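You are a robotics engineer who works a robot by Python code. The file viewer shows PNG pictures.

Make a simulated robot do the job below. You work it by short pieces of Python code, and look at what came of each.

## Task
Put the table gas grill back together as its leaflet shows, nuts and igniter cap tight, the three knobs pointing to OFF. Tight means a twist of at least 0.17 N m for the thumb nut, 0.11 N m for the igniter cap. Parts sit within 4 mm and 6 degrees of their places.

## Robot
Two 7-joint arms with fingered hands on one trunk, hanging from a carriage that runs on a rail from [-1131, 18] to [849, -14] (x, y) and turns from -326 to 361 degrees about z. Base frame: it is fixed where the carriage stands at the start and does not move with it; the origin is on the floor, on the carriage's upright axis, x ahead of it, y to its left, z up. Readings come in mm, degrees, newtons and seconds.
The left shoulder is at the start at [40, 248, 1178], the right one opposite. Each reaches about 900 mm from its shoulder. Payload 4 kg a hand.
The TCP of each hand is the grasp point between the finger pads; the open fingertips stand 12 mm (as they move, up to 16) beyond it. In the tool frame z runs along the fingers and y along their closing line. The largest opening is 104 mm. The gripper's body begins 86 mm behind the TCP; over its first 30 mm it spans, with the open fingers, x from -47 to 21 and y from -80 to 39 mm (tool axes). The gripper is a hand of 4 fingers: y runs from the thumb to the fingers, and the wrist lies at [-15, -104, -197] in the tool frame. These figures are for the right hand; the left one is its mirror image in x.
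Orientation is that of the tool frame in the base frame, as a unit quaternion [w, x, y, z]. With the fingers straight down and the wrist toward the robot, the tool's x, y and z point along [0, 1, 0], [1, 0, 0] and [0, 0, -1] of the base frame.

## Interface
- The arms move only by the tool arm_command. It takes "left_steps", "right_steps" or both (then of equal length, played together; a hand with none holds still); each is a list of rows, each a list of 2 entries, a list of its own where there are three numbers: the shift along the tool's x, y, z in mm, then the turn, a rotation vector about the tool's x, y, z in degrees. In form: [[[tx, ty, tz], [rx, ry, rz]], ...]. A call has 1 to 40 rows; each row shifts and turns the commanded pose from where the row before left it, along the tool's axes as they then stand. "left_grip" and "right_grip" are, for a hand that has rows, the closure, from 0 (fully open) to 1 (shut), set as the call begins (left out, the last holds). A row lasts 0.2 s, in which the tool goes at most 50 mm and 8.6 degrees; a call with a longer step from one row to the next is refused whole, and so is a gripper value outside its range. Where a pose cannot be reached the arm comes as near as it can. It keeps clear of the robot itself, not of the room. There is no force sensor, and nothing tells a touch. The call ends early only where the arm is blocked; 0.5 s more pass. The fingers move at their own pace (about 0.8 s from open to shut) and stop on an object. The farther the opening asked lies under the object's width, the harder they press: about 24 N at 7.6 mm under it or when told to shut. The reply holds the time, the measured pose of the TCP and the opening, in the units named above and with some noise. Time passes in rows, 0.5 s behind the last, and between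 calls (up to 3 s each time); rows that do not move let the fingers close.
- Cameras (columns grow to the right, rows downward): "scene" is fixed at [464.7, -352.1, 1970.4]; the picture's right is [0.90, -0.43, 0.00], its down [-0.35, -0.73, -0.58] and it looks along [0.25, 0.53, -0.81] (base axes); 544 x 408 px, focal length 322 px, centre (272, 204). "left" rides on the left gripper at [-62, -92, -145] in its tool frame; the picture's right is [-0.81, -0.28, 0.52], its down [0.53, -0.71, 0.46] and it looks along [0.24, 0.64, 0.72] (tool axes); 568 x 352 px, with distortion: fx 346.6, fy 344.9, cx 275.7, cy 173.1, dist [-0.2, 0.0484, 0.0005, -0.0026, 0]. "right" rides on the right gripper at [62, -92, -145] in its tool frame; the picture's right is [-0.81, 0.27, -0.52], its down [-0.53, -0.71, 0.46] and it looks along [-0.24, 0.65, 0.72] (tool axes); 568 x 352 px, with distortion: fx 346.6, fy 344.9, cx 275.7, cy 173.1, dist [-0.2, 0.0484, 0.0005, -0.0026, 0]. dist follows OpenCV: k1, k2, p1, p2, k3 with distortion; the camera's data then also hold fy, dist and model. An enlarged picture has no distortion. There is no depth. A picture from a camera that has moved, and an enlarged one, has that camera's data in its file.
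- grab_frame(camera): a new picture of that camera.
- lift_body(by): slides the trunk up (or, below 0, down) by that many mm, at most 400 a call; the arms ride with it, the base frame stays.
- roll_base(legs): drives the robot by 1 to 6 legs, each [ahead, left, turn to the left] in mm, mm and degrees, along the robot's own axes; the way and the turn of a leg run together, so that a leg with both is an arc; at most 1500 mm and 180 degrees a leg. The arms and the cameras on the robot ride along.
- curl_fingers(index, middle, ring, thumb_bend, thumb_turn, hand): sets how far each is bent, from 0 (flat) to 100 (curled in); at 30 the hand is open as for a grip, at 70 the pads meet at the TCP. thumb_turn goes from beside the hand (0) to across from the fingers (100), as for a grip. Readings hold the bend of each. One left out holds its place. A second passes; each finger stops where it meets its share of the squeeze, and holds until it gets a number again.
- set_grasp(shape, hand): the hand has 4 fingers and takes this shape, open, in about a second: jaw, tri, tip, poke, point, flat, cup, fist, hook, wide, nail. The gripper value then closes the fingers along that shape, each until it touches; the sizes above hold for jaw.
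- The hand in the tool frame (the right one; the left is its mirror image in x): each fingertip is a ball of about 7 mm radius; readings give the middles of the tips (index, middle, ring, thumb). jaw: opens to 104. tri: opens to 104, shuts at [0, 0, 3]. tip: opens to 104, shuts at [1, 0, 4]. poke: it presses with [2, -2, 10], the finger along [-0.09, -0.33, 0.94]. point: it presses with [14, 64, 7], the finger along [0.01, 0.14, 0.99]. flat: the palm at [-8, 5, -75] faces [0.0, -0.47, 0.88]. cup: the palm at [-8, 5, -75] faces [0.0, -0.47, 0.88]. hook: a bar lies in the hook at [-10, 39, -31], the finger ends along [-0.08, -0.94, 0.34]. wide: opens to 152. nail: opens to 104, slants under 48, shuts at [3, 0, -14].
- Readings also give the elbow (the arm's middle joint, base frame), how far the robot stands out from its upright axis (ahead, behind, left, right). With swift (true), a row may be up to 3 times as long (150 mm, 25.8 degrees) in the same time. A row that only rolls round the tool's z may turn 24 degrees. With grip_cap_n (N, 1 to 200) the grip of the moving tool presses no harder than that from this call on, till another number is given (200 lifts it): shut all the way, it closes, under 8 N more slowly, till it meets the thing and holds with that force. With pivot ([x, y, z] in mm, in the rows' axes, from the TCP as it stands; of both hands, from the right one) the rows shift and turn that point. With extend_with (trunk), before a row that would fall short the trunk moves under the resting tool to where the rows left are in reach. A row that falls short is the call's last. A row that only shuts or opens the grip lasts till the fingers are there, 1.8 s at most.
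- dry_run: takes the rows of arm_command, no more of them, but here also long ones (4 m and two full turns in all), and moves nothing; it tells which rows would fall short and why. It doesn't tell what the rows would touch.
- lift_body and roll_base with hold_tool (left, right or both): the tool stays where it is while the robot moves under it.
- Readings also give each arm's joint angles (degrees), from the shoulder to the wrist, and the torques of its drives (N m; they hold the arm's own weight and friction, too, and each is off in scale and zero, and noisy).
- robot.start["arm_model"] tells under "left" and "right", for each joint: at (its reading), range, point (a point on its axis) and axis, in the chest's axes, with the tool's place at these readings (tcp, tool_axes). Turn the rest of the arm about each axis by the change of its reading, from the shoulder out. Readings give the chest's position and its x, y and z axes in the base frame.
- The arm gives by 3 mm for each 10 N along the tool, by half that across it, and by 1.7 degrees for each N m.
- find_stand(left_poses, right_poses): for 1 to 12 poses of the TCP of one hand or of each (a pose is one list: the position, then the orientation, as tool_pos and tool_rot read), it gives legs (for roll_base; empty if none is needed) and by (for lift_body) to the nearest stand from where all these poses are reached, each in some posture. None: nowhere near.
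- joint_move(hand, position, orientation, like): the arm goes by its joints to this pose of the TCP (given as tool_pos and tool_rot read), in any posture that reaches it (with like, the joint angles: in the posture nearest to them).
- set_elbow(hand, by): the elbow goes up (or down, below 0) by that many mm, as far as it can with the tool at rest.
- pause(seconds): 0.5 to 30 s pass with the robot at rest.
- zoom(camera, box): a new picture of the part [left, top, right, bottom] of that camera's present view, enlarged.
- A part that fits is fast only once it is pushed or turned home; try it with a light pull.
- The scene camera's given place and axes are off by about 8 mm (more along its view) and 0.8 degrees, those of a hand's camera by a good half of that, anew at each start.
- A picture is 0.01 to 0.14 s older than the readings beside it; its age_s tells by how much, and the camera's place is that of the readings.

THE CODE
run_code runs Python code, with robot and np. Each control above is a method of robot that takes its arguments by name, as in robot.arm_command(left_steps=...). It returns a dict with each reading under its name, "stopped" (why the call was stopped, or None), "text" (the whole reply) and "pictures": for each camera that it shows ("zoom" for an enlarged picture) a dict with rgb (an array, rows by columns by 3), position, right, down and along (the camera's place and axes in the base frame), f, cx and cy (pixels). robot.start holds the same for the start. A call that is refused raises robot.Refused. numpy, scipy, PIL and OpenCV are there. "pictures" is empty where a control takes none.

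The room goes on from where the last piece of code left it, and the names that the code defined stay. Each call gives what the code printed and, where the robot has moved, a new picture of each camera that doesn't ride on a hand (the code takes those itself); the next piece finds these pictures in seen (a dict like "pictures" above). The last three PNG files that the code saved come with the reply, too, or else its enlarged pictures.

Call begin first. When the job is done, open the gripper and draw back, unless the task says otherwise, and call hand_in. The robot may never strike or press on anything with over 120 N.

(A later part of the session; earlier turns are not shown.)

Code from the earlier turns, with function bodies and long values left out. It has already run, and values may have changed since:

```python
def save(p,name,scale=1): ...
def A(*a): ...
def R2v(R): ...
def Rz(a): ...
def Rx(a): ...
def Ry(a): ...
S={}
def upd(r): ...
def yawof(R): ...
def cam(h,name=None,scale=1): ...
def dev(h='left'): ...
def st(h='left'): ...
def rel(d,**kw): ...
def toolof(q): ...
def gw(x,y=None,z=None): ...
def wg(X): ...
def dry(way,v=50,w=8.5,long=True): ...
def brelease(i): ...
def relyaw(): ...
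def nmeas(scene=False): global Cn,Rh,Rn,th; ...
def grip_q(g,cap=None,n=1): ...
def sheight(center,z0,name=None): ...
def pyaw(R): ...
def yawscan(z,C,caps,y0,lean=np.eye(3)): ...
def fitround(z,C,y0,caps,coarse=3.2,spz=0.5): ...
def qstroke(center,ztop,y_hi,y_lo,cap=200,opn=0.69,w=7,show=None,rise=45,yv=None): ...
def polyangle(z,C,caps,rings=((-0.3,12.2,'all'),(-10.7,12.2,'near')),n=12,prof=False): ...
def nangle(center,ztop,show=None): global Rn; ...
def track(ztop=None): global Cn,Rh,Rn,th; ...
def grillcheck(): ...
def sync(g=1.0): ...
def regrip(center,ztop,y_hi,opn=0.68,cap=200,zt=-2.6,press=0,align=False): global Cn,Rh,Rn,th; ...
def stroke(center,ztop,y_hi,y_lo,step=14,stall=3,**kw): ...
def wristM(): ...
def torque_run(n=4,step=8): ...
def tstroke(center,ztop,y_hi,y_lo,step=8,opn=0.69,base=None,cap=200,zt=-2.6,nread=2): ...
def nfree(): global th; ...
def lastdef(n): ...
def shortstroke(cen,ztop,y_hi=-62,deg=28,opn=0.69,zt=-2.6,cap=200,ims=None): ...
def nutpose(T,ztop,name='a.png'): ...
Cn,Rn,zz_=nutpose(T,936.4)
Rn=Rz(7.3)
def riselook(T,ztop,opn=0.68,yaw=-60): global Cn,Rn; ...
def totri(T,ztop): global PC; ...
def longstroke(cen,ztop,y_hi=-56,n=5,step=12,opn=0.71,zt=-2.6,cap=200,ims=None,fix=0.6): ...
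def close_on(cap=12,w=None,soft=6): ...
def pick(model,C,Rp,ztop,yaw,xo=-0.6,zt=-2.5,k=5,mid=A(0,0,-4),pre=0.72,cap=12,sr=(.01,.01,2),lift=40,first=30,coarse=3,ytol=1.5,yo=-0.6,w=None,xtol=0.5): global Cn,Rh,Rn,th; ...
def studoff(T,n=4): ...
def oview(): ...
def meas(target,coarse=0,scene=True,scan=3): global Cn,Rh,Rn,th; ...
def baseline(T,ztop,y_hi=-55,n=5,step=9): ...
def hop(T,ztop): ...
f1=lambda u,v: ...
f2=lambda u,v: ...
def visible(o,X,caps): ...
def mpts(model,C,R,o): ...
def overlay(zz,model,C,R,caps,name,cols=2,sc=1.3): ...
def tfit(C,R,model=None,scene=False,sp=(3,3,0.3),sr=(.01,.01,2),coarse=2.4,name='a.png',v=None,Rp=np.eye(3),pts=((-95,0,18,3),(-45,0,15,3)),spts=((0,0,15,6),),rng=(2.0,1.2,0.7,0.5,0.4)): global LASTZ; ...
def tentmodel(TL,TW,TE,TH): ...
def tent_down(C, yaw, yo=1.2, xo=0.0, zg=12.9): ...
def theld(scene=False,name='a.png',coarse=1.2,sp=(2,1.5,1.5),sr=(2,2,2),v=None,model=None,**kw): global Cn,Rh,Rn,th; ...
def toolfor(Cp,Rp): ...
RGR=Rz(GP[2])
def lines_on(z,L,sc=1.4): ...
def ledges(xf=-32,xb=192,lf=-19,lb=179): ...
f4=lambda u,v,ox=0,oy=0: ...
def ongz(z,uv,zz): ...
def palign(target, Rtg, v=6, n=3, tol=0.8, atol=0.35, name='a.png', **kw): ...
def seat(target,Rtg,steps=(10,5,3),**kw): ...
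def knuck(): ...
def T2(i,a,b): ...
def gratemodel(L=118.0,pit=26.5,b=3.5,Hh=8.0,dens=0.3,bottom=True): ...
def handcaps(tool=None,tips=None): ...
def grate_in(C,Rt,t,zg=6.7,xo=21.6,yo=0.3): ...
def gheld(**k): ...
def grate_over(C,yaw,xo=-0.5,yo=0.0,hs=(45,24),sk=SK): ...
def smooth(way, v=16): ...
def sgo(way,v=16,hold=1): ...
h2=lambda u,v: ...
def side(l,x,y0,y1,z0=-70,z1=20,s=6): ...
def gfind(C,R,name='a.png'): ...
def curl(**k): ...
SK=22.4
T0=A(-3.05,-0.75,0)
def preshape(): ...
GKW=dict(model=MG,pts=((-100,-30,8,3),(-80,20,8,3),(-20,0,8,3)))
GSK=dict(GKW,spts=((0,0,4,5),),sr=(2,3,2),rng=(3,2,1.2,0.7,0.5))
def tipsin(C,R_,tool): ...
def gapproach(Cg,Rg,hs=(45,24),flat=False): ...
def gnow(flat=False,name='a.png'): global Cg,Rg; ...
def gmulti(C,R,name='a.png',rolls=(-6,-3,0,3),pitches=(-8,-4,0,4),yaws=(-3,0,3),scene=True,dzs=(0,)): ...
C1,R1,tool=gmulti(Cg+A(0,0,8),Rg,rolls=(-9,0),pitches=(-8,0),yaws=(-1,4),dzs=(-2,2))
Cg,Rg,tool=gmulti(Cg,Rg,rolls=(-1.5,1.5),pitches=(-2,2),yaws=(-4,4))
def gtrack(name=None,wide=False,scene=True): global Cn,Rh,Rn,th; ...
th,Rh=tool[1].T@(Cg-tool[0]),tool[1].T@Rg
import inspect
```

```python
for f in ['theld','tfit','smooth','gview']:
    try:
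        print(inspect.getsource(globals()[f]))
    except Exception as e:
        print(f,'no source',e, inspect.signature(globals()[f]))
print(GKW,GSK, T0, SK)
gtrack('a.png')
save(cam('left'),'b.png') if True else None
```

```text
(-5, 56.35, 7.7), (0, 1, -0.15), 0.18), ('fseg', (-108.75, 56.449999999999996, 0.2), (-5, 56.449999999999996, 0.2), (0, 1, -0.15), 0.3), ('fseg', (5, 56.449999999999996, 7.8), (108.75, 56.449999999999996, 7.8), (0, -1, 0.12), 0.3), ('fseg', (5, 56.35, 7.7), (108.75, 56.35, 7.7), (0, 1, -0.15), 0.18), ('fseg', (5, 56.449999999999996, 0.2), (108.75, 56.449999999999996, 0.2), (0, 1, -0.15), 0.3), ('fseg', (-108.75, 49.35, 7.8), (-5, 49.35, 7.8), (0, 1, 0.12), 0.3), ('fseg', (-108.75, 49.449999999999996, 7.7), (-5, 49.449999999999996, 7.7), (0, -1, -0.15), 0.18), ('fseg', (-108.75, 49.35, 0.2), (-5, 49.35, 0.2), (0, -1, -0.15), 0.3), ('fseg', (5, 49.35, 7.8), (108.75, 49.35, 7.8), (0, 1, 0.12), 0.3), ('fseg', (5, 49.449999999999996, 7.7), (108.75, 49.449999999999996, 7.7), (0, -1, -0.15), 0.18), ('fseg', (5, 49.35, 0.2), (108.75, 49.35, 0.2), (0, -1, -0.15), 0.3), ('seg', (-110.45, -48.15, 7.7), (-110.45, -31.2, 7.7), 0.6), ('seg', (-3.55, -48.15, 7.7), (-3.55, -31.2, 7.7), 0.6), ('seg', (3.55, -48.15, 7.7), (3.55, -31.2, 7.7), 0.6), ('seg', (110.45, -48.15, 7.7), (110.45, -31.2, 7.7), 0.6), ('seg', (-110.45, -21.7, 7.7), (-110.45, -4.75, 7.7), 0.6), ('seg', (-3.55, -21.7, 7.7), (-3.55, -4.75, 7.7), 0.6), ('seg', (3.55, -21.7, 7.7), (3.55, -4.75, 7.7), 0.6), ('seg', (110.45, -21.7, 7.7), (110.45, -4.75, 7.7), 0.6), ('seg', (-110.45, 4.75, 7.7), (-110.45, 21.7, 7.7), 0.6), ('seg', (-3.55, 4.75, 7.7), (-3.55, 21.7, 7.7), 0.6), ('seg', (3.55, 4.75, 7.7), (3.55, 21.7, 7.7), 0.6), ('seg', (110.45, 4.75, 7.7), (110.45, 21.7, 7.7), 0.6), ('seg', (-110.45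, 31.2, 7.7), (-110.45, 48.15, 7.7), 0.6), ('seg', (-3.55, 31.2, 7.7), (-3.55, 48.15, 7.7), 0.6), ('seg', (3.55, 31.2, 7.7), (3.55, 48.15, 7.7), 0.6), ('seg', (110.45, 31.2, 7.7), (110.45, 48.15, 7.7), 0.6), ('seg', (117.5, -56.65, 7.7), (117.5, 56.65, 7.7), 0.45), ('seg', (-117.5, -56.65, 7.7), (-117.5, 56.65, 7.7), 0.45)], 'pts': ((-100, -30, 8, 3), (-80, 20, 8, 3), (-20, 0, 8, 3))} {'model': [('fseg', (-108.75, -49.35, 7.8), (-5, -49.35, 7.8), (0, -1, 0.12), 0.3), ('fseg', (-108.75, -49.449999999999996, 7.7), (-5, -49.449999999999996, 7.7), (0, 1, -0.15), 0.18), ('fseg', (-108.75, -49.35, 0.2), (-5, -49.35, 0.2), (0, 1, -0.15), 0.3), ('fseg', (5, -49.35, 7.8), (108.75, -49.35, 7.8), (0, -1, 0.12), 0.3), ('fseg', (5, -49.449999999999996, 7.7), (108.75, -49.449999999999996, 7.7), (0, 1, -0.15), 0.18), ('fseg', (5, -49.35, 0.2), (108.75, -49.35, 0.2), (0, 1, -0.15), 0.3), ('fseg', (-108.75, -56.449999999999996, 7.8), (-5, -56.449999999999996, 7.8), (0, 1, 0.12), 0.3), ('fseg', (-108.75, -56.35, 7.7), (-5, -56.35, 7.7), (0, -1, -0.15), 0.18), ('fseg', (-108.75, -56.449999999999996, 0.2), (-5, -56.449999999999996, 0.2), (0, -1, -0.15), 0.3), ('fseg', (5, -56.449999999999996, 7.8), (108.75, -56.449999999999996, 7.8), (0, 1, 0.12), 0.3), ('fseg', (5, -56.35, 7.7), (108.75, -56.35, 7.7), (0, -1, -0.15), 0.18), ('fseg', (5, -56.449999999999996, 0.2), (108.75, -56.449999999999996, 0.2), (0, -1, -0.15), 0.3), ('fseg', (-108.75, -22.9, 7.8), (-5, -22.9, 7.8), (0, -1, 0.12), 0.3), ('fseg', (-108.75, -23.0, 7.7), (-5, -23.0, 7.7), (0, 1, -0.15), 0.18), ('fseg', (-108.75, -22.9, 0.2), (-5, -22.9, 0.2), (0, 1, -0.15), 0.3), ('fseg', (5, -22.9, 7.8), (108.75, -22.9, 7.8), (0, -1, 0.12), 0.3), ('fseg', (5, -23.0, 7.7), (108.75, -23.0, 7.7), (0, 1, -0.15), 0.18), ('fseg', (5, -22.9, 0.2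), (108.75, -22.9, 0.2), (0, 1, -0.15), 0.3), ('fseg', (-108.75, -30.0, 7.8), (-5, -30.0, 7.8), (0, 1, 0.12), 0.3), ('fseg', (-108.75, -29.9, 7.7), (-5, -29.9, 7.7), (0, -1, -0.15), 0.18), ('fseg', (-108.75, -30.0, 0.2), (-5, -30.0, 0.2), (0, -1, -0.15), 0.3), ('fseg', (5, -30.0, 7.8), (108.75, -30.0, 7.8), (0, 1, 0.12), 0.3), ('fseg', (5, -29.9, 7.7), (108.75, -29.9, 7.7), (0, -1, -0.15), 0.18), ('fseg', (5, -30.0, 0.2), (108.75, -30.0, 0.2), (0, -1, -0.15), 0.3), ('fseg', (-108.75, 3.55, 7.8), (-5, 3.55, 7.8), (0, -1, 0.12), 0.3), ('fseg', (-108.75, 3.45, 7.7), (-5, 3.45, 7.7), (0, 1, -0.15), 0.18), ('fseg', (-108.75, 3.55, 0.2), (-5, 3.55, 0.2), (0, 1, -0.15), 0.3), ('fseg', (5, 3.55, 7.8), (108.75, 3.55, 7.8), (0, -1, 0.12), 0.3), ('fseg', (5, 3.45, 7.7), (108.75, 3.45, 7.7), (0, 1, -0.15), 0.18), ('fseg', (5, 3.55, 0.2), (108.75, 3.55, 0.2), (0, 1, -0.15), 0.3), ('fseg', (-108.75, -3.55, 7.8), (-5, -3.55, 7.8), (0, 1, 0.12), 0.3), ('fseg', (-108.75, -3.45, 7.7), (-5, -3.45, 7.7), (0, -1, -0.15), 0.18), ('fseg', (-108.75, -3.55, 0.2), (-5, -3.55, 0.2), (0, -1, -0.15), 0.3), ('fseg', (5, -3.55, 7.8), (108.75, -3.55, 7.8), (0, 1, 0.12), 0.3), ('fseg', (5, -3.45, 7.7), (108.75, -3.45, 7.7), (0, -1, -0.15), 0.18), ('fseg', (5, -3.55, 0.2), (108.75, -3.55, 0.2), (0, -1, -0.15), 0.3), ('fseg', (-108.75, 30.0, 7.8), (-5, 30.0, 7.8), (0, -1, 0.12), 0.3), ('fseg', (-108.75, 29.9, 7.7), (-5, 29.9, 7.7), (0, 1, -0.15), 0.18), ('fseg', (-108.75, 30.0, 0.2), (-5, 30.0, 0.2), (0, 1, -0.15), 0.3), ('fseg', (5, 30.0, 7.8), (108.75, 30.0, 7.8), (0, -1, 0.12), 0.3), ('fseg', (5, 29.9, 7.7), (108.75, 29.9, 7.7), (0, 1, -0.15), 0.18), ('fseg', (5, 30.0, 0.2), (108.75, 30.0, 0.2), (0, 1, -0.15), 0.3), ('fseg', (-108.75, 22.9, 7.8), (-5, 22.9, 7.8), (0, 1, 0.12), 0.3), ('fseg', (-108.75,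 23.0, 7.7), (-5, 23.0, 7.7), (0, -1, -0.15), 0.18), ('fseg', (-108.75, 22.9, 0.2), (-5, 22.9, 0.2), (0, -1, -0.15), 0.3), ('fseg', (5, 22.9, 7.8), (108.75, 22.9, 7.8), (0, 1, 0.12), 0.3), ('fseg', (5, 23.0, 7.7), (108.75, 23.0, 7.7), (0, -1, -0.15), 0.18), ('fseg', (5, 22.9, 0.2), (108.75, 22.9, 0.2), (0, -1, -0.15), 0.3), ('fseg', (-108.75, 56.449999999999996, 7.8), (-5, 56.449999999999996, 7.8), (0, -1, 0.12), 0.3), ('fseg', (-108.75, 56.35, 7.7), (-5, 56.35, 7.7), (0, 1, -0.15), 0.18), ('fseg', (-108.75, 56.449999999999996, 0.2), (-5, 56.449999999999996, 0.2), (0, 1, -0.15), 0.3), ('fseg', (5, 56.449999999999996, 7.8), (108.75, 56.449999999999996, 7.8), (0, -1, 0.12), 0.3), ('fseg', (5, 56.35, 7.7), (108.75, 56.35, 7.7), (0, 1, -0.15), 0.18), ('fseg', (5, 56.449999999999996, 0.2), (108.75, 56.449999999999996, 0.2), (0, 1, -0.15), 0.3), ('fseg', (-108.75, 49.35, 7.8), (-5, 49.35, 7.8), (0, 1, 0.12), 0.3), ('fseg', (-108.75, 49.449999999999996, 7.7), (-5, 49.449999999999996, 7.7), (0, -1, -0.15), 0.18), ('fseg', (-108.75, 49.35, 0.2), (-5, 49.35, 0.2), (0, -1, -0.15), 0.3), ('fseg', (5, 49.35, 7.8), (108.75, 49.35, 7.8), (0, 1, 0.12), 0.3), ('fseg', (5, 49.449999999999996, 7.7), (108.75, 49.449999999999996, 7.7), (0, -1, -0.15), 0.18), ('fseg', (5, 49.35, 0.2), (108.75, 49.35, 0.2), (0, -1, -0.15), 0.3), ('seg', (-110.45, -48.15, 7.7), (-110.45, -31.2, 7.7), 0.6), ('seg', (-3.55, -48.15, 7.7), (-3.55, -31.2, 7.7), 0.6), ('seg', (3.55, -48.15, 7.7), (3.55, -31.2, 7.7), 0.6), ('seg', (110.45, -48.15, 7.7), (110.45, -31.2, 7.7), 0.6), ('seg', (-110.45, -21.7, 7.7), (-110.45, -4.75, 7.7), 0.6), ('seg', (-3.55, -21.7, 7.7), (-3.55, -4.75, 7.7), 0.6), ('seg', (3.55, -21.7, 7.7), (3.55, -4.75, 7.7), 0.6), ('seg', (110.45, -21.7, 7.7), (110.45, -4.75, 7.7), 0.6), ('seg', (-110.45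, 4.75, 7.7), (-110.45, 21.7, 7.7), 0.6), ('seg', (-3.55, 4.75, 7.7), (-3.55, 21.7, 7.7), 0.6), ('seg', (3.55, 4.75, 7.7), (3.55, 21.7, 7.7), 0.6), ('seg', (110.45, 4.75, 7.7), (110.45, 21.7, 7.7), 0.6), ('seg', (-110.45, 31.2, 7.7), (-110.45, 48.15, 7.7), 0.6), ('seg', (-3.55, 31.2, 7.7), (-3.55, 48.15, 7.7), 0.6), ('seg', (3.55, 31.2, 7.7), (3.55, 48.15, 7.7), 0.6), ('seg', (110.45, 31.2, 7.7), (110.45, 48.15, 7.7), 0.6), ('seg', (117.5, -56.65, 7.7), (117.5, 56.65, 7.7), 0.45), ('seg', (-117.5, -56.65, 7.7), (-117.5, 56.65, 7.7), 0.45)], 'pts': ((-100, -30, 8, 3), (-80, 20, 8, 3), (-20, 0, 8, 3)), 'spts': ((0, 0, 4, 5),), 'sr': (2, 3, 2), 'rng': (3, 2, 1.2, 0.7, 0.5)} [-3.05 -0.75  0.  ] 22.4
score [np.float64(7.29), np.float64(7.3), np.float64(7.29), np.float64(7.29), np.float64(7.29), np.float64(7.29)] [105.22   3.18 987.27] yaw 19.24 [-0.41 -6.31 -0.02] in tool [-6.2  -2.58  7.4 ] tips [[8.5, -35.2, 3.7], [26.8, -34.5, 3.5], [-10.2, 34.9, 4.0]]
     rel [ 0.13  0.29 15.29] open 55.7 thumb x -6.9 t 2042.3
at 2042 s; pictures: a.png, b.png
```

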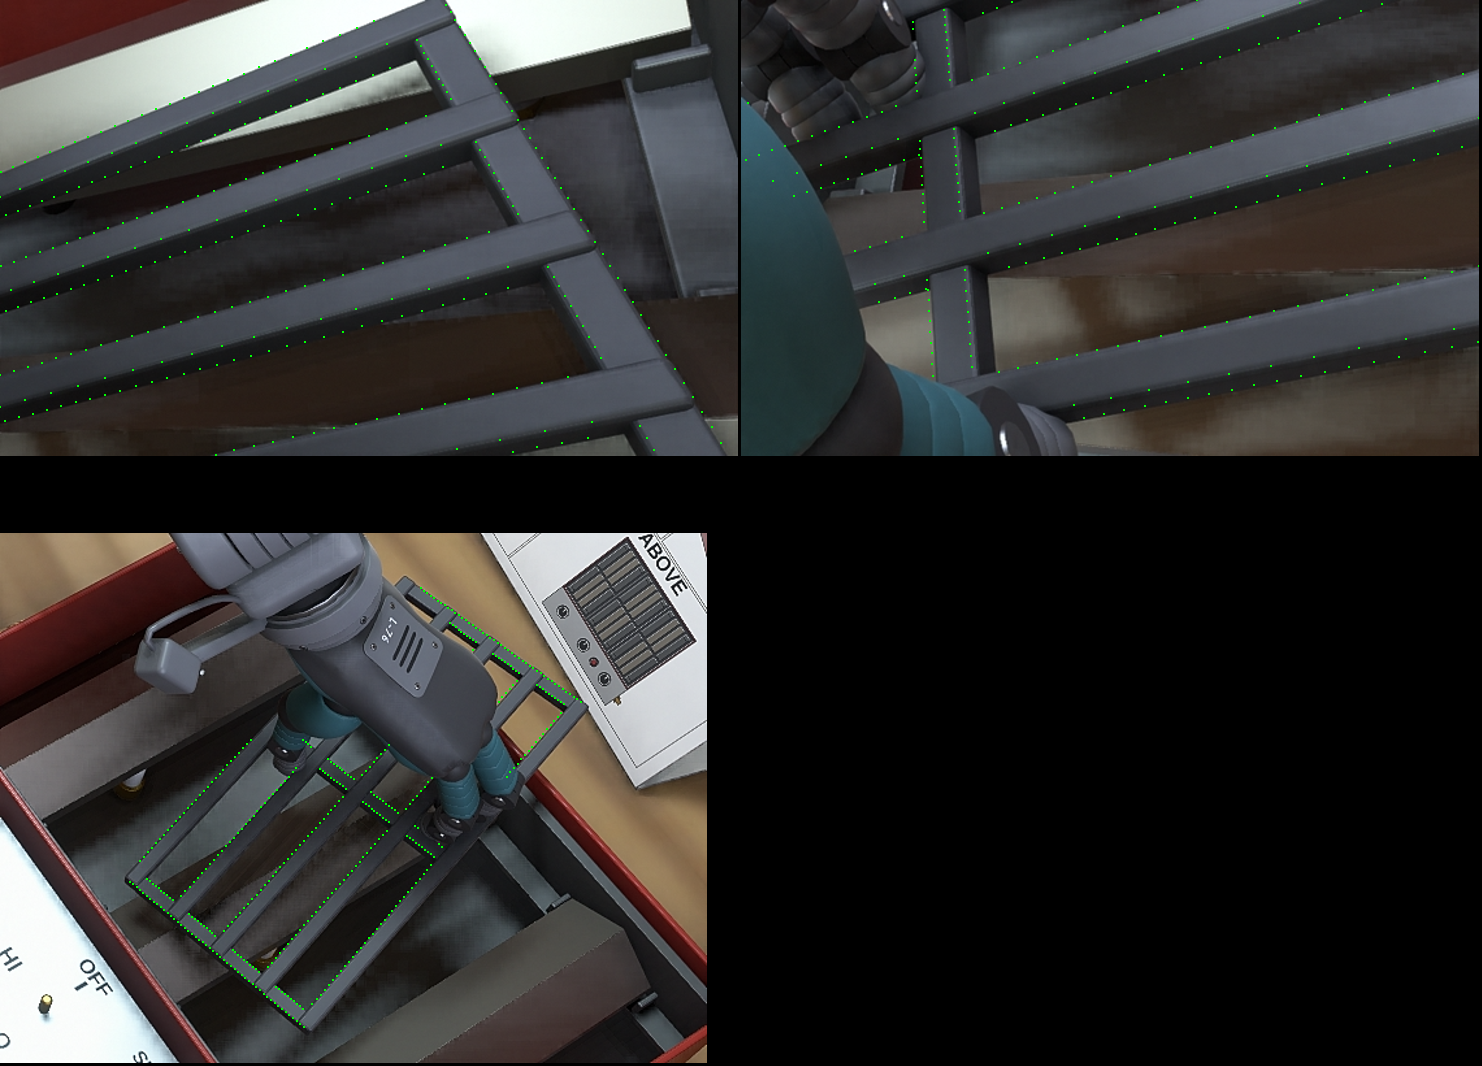

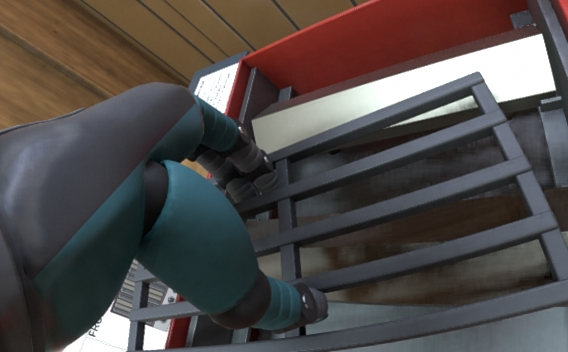

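```python
TG=lambda y,z=966.7: gw(78.3,y,z)
w1=toolfor(gw(103,2,993),Rz(17))
w2=toolfor(gw(85,-15,992),Rz(6))
print(dry(w2[0],w2[1]) if False else '', w1[0],w2[0],yawof(w2[1]))
sgo([w1,w2],v=10)
st(); gtrack('a.png',wide=True)
```

```text
[ 987.72  -66.44 1000.37] [971.2  -86.08 999.37] -68.71283633874054
pos [972.7 -85.8 998.5] yaw -68.9 tilt 0.4 dev [ 1.5  0.3 -0.9] [-0.1  0.  -0.2] open 56.0 q [78, 54, -94, 120, 61, -47, 27] elb [910, 364, 1256]
score [np.float64(7.3), np.float64(7.35), np.float64(7.3), np.float64(7.3), np.float64(7.36), np.float64(7.3)] [ 86.34 -15.34 991.26] yaw 5.06 [-0.01 -0.34 -0.  ] in tool [-6.39 -2.56  7.79] tips [[8.2, -35.8, 3.9], [28.4, -35.4, 4.2], [-8.6, 34.6, 4.5]]
     rel [ 0.17  0.75 16.04] open 56.0 thumb x -5.1 t 2045.0
at 2045 s; pictures: scene, a.png
```

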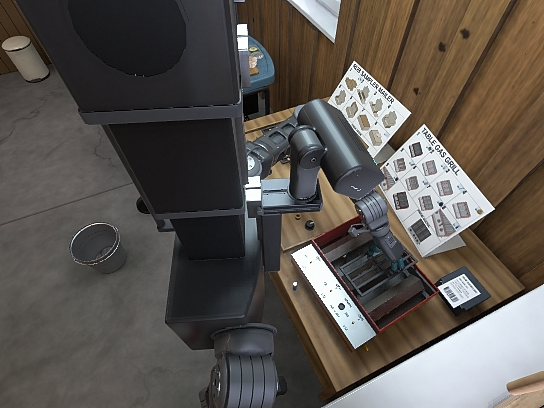

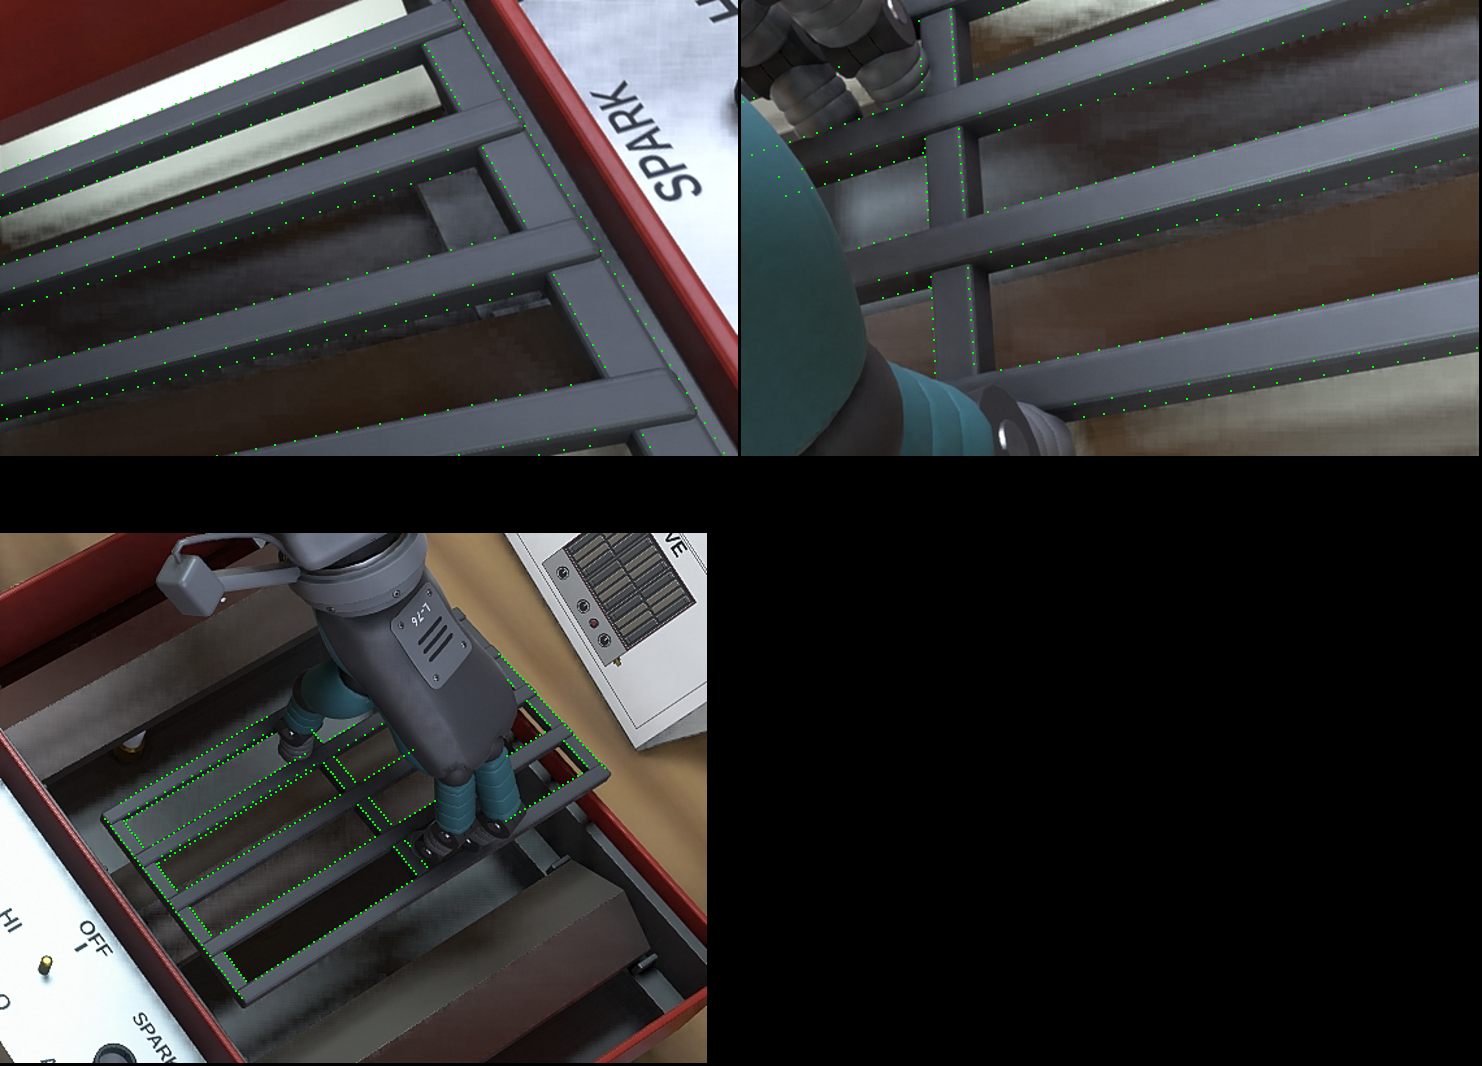

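```python
w1=toolfor(TG(-60,991),RGR); w2=toolfor(TG(-113.5,988),RGR)
sgo([w1,w2],v=12)
st(); gtrack('a.png'); print('err',RGR.T@(Cn-TG(-116)),R2v(RGR.T@Rn))
```

```text
pos [ 972.5 -184.3  995.8] yaw -70.0 tilt 0.7 dev [0.1 0.5 0.1] [ 0.4  0.  -0.5] open 56.0 q [78, 37, -93, 107, 60, -50, 31] elb [944, 269, 1244]
score [np.float64(7.66), np.float64(7.66), np.float64(7.66), np.float64(7.66), np.float64(7.66), np.float64(7.66)] [  78.25 -112.42  987.72] yaw 4.66 [ 0.54 -0.18  0.  ] in tool [-6.91 -2.61  7.77] tips [[8.4, -35.8, 3.9], [28.7, -33.9, 3.1], [-8.7, 35.3, 4.7]]
     rel [ 0.29  0.99 15.42] open 56.0 thumb x -6.0 t 2048.0
err [-0.05  3.58 21.02] [ 0.54 -0.18  0.19]
at 2048 s; pictures: scene, a.png
```

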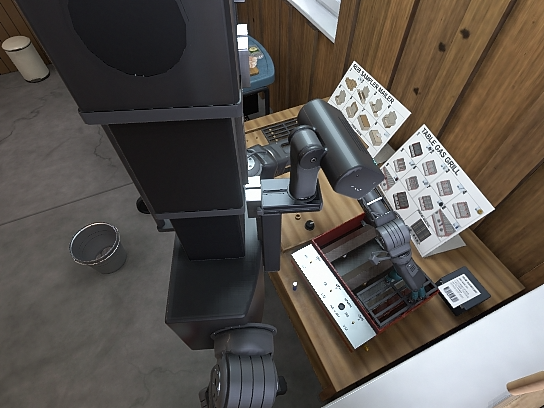

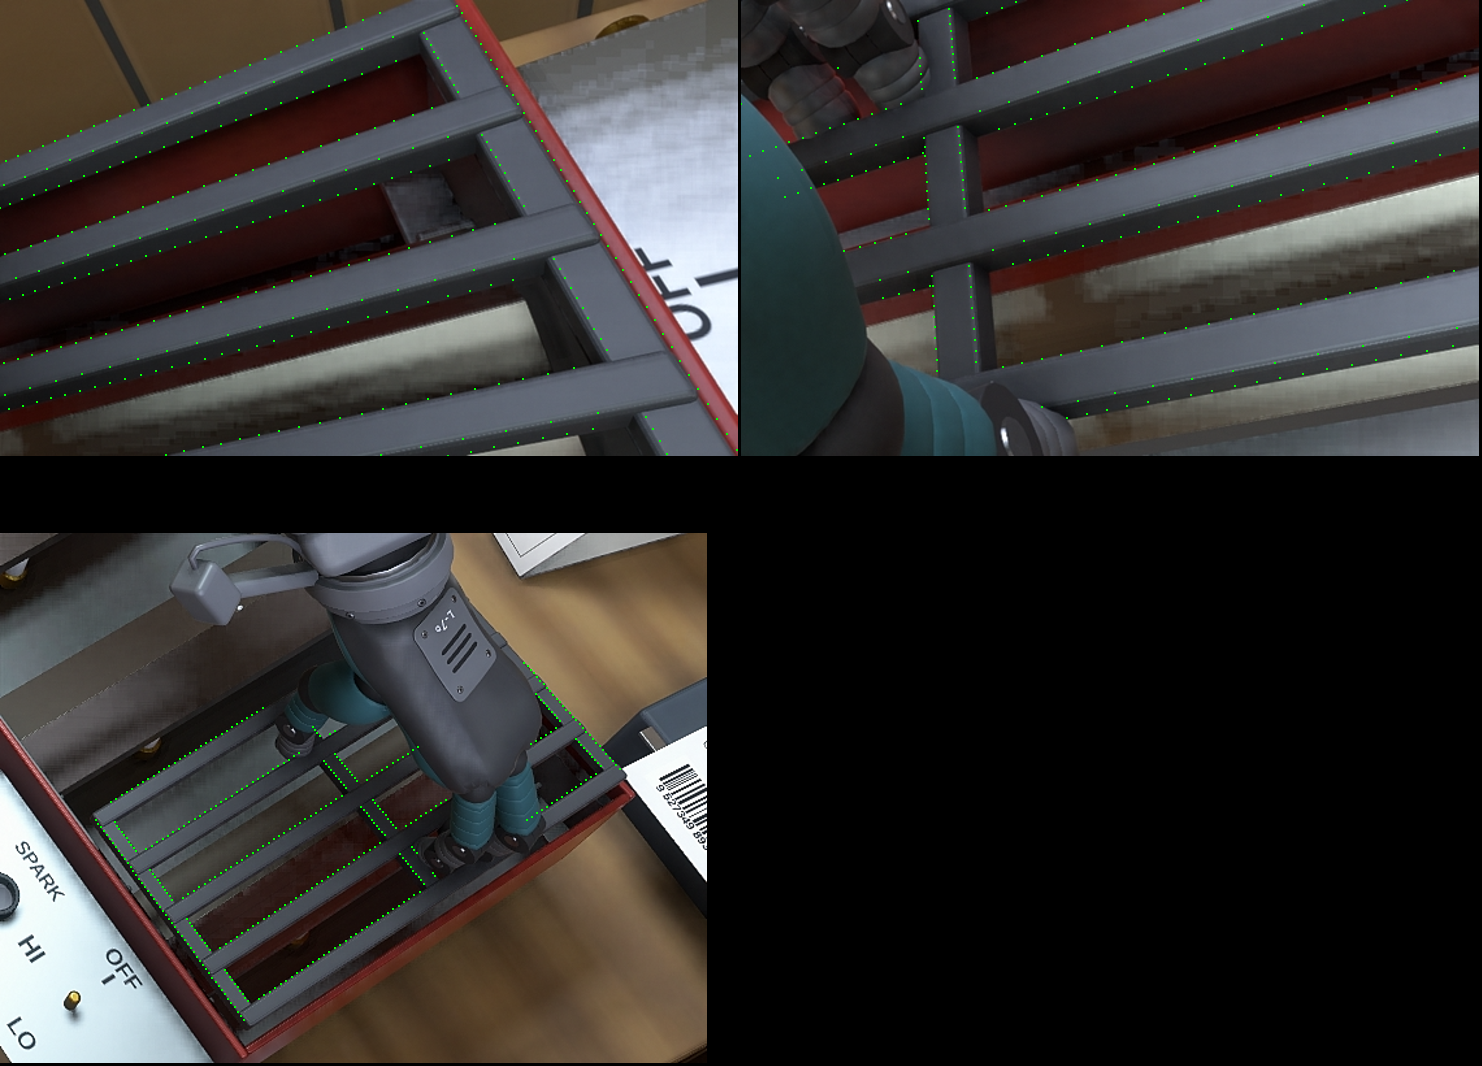

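```python
def gerr(y): 
    e=RGR.T@(Cn-TG(y)); w=R2v(RGR.T@Rn); print('   err',e,w,'dev',dev()[0].round(1)); return e,w
rel(RGR@A(0,-0.8,-12),v=4,check=False,quiet=True,hold=1)
gtrack('a.png'); e,w=gerr(-116)
```

```text
score [np.float64(7.94), np.float64(7.94), np.float64(7.94), np.float64(7.94), np.float64(7.94), np.float64(7.94)] [  78.75 -113.46  975.66] yaw 4.64 [ 0.53 -0.66  0.  ] in tool [-7.04 -2.66  7.96] tips [[8.5, -35.8, 4.0], [28.8, -33.9, 3.1], [-8.5, 35.3, 4.9]]
     rel [ 0.29  1.46 15.33] open 55.9 thumb x -6.0 t 2049.9
   err [0.45 2.54 8.96] [ 0.53 -0.66  0.17] dev [ 1.4  0.7 -0.1]
at 2050 s; pictures: scene, a.png
```

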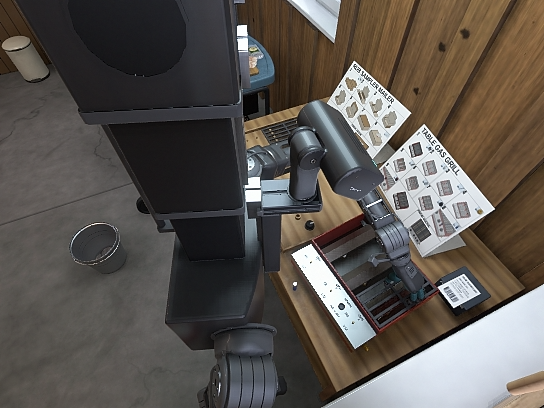

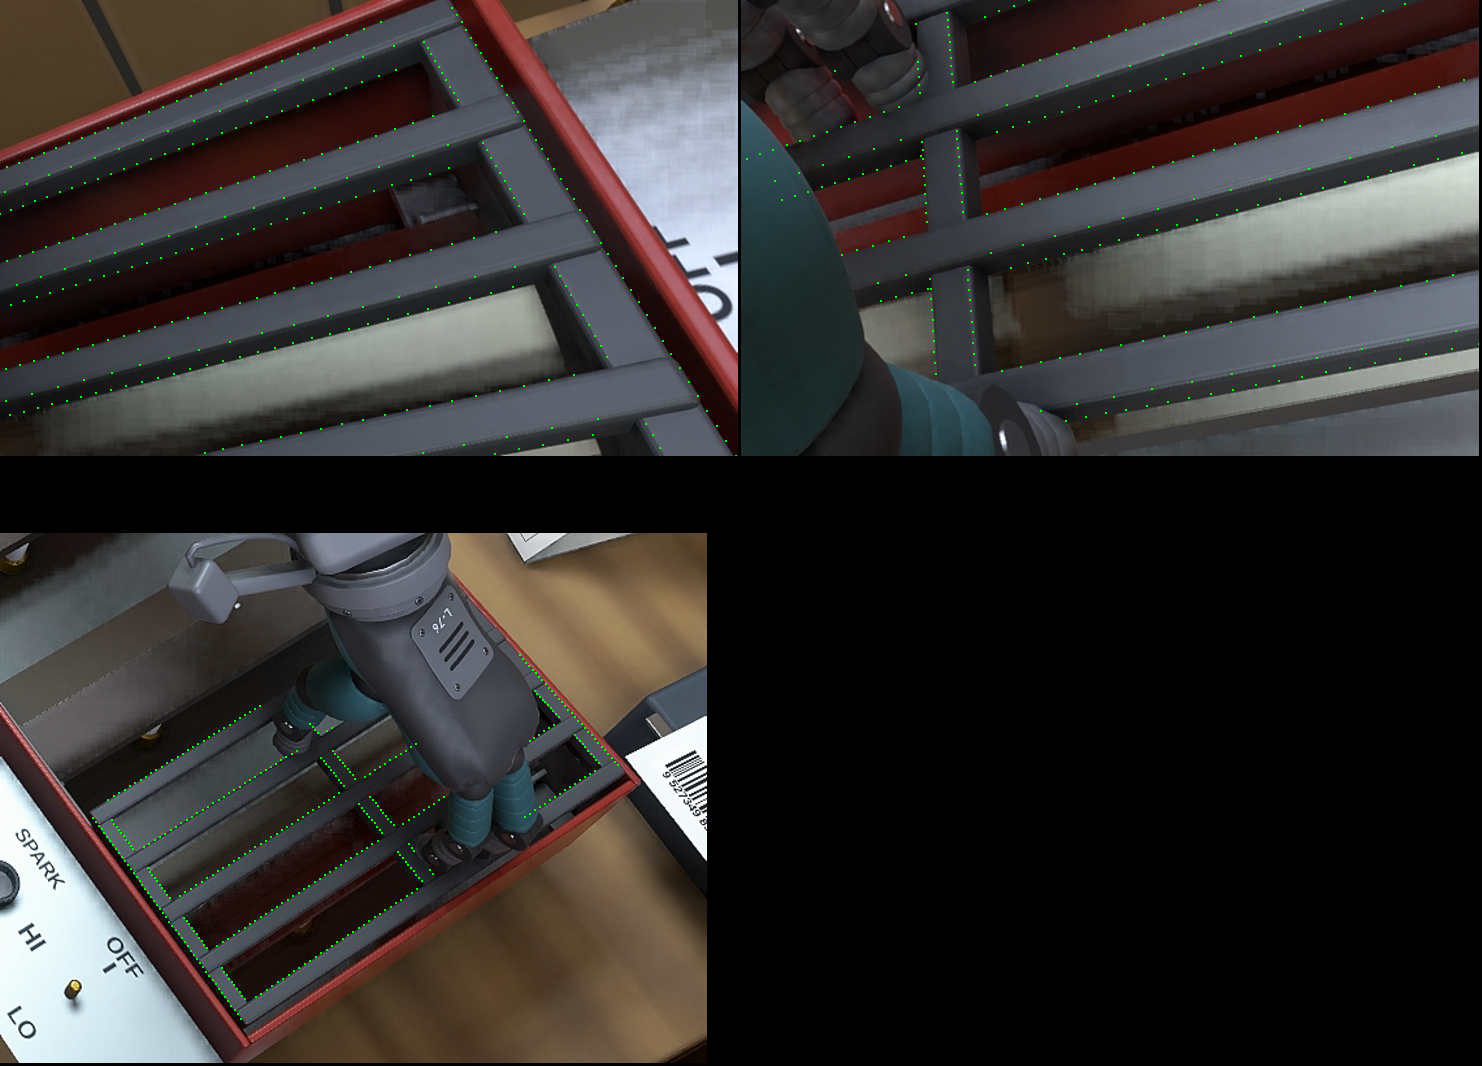

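```python
rel(RGR@A(-0.3,-3.2,-5),v=3,check=False,quiet=True,hold=1)
gtrack('a.png'); e,w=gerr(-116)
rel(RGR@A(0,min(0,-0.5-e[1]),-e[2]-1.2),v=2.5,check=False,quiet=True,hold=1)
gtrack('a.png'); e,w=gerr(-116)
```

```text
score [np.float64(7.62), np.float64(7.62), np.float64(7.62), np.float64(7.62), np.float64(7.62), np.float64(7.62)] [  79.01 -116.57  970.52] yaw 4.7 [ 0.92 -0.86  0.01] in tool [-6.78 -3.18  7.23] tips [[8.4, -36.3, 3.6], [28.6, -34.7, 3.7], [-8.6, 34.7, 3.9]]
     rel [ 0.69  1.71 15.34] open 55.8 thumb x -6.0 t 2050.7
   err [ 0.71 -0.57  3.82] [ 0.92 -0.86  0.24] dev [ 2.1  1.  -1.6]
score [np.float64(7.68), np.float64(7.64), np.float64(7.68), np.float64(7.64), np.float64(7.67), np.float64(7.64)] [  79.11 -116.59  968.72] yaw 4.66 [ 0.49 -0.24  0.  ] in tool [-6.31 -3.59  7.13] tips [[7.9, -35.3, 3.6], [28.2, -35.2, 3.8], [-9.7, 34.6, 5.0]]
     rel [ 0.51  1.03 15.37] open 55.5 thumb x -6.6 t 2051.6
   err [ 0.81 -0.59  2.02] [ 0.49 -0.24  0.19] dev [ 0.6 -0.4  2.3]
at 2052 s; pictures: scene, a.png
```

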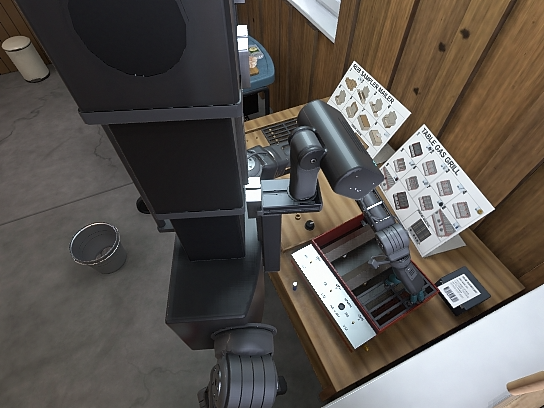

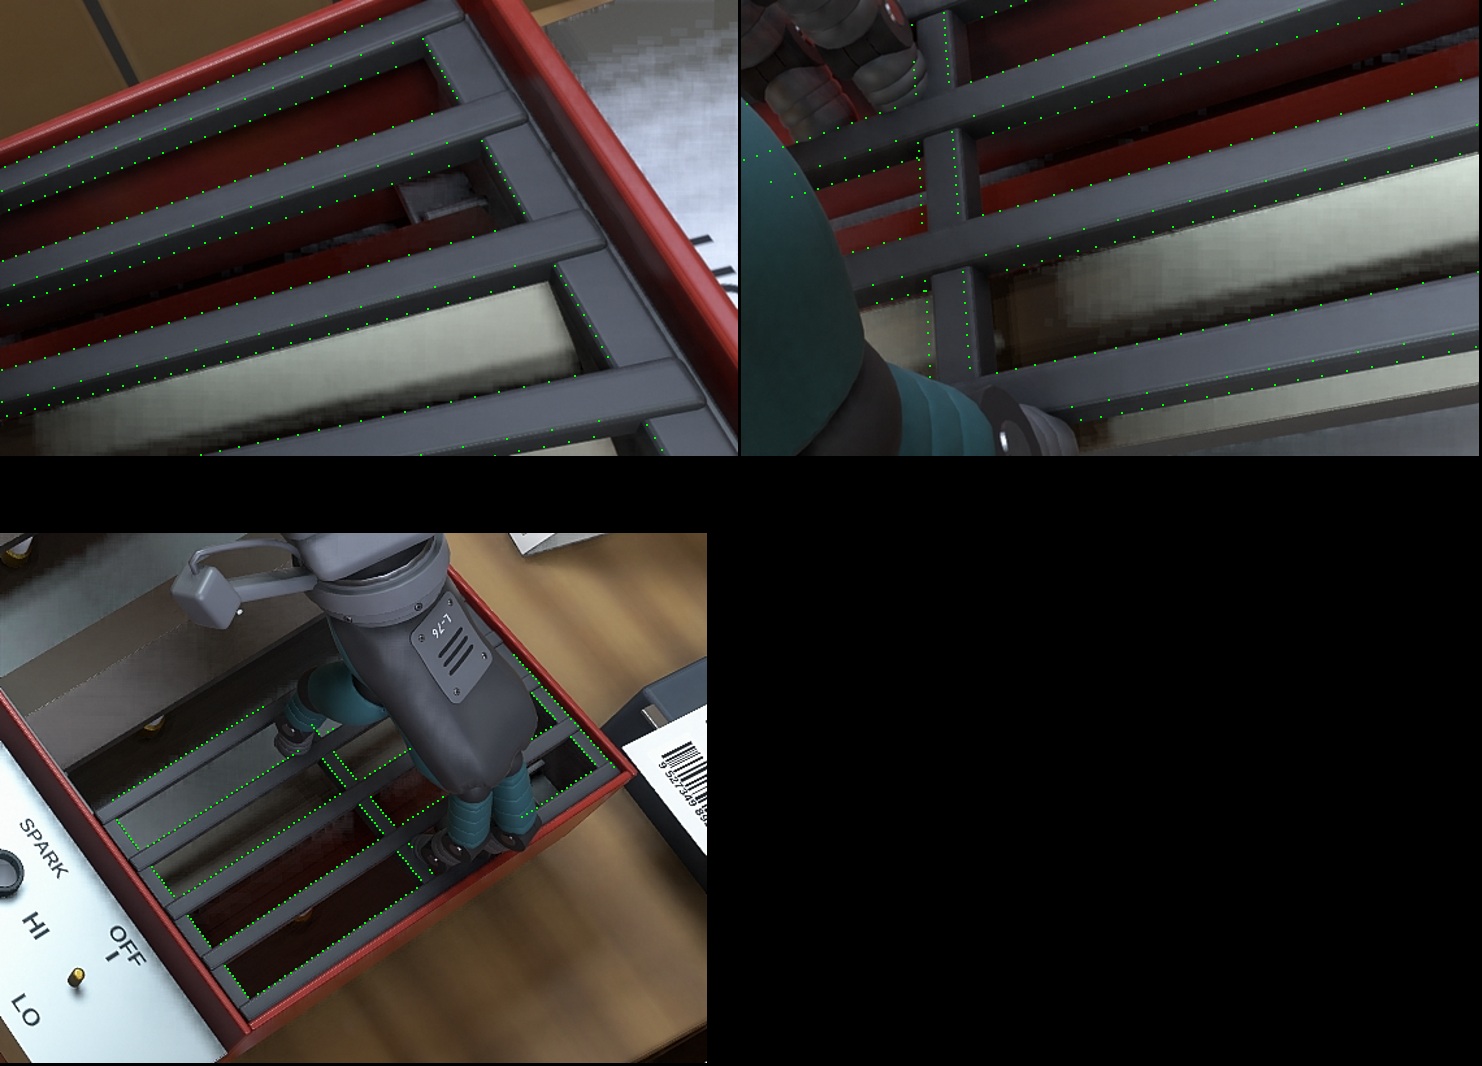

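```python
print(S['left_bend'],S['left_fingertips'])
curl(index=47.5,middle=42,thumb_bend=45.8)
Cg,Rg=Cn.copy(),Rn.copy()
tool,t=gnow()
print(wg(Cg),pyaw(Rg),R2v(RGR.T@Rg)); st()
```

```text
[50.0, 47.0, 100.0, 50.0, 96.0] [[-8.1, 32.6, 3.8], [11.5, 37.9, 3.3], [25.9, -4.3, -66.3], [-6.6, -39.5, 1.9]]
tips [[-9.0, 39.1, 4.1], [10.1, 41.5, 3.9], [-6.9, -45.2, 3.9]] bend [45.0, 44.0, 100.0, 37.0, 96.0] open 68.8
grate [ 966.48 -187.96  969.51] in tool [-6.64 -3.51  8.35] tips [[9.6, -41.5, 5.0], [28.6, -38.5, 4.9], [-11.8, 40.1, 3.7]] dev [1.4 0.8 4.8] [-0.3  0.   0.4]
[  79.06 -116.84  969.51] 4.7236003300751666 [ 0.65 -0.1   0.25]
pos [ 973.8 -188.   978.5] yaw -69.1 tilt 0.9 dev [1.4 0.8 4.8] [-0.3  0.   0.4] open 68.8 q [77, 36, -95, 106, 58, -48, 32] elb [941, 263, 1236]
at 2053 s; pictures: scene, a.png
```

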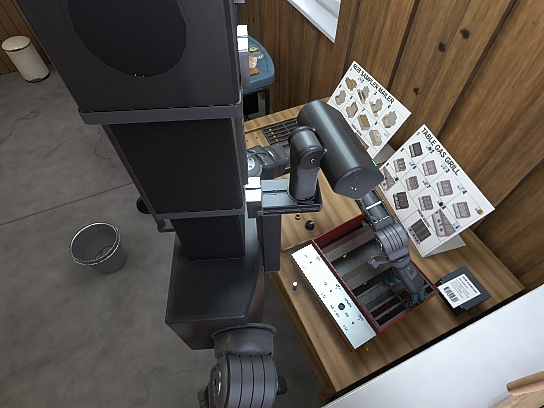

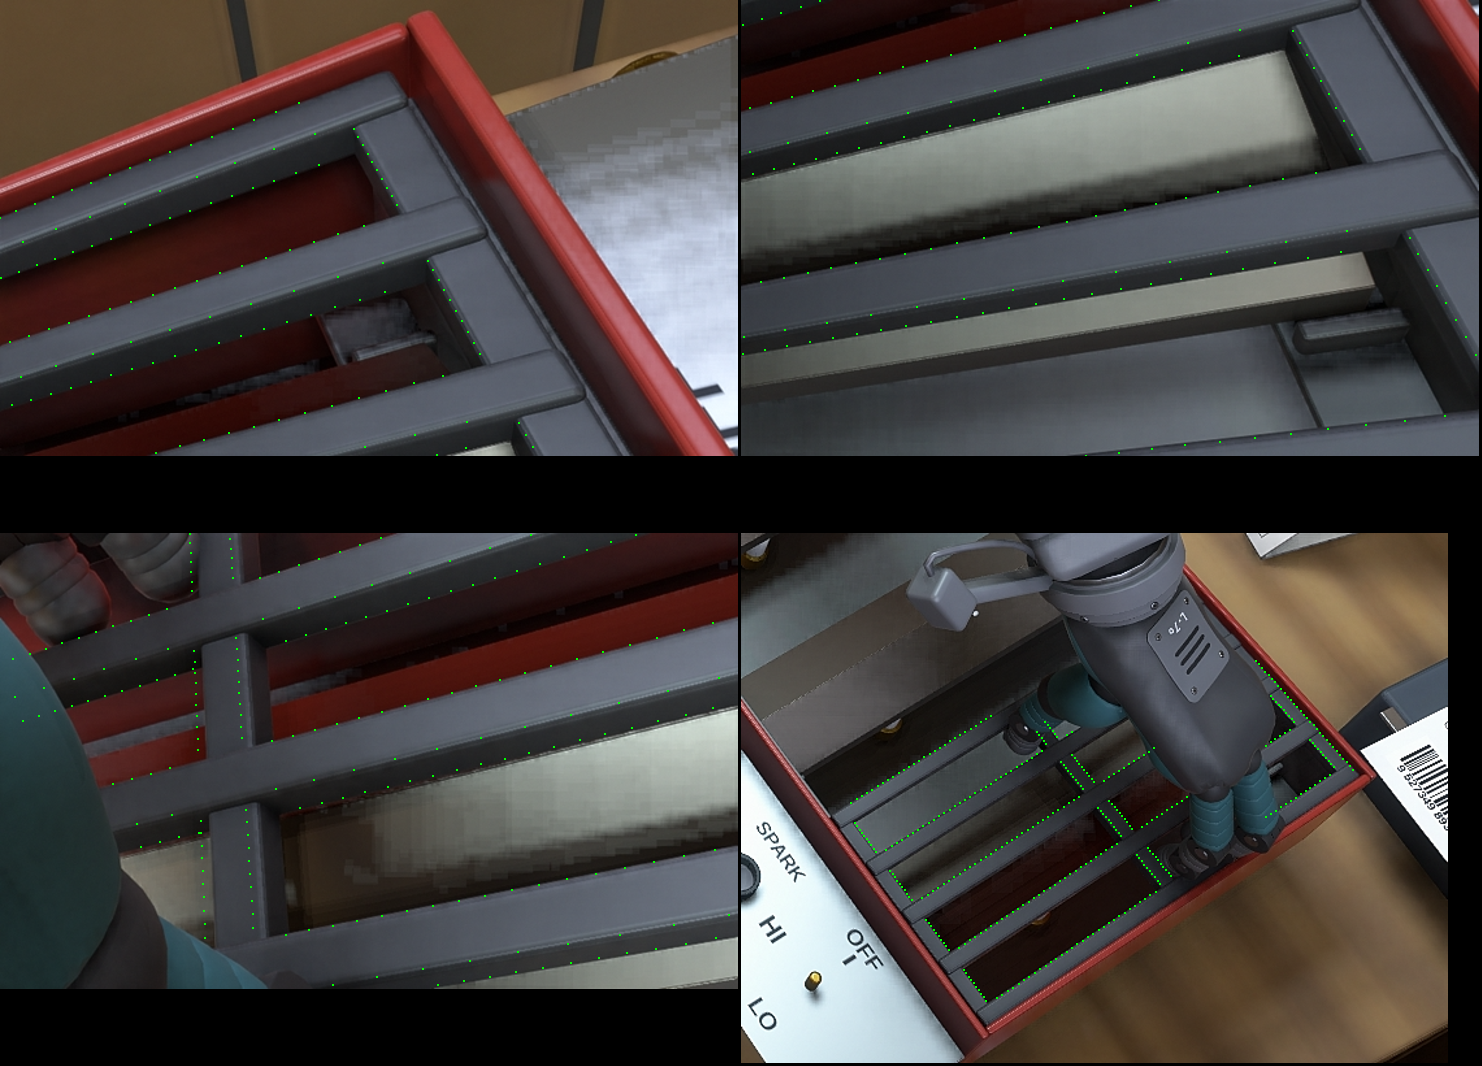

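```python
rel(RGR@A(0,0.8,9),v=4,check=False,quiet=True,hold=1)
tool,t=gnow(); print(wg(Cg),pyaw(Rg),R2v(RGR.T@Rg)); st()
rel((0,0,14),v=6,check=False,quiet=True,hold=1)
tool,t=gnow(); print(wg(Cg),pyaw(Rg),R2v(RGR.T@Rg)); st()
```

```text
grate [ 966.8  -191.21  967.71] in tool [-8.05 -2.69 17.08] tips [[11.4, -34.7, 13.0], [29.8, -34.7, 13.3], [-7.7, 48.9, 14.5]] dev [ 3.5 -2.4  2.3] [-0.2 -0.1 -0.1]
[  79.13 -120.11  967.71] 4.5101355412028745 [-0.52 -0.26  0.04]
pos [ 975.9 -190.4  985. ] yaw -69.6 tilt 0.8 dev [ 3.5 -2.4  2.3] [-0.2 -0.1 -0.1] open 70.1 q [78, 36, -94, 106, 59, -48, 31] elb [944, 262, 1237]
grate [ 966.69 -191.42  967.47] in tool [-6.95  0.28 28.63] tips [[11.3, -35.3, 24.4], [30.3, -36.5, 24.7], [-9.0, 56.4, 26.9]] dev [ 0.7 -0.1 -1. ] [ 0.1 -0.  -0.4]
[  79.   -120.32  967.47] 4.469697752315716 [-0.61 -0.42 -0.  ]
pos [ 973.1 -188.1  995.7] yaw -69.9 tilt 0.7 dev [ 0.7 -0.1 -1. ] [ 0.1 -0.  -0.4] open 79.6 q [78, 36, -94, 107, 61, -49, 31] elb [939, 265, 1241]
at 2056 s; pictures: scene, a.png
```

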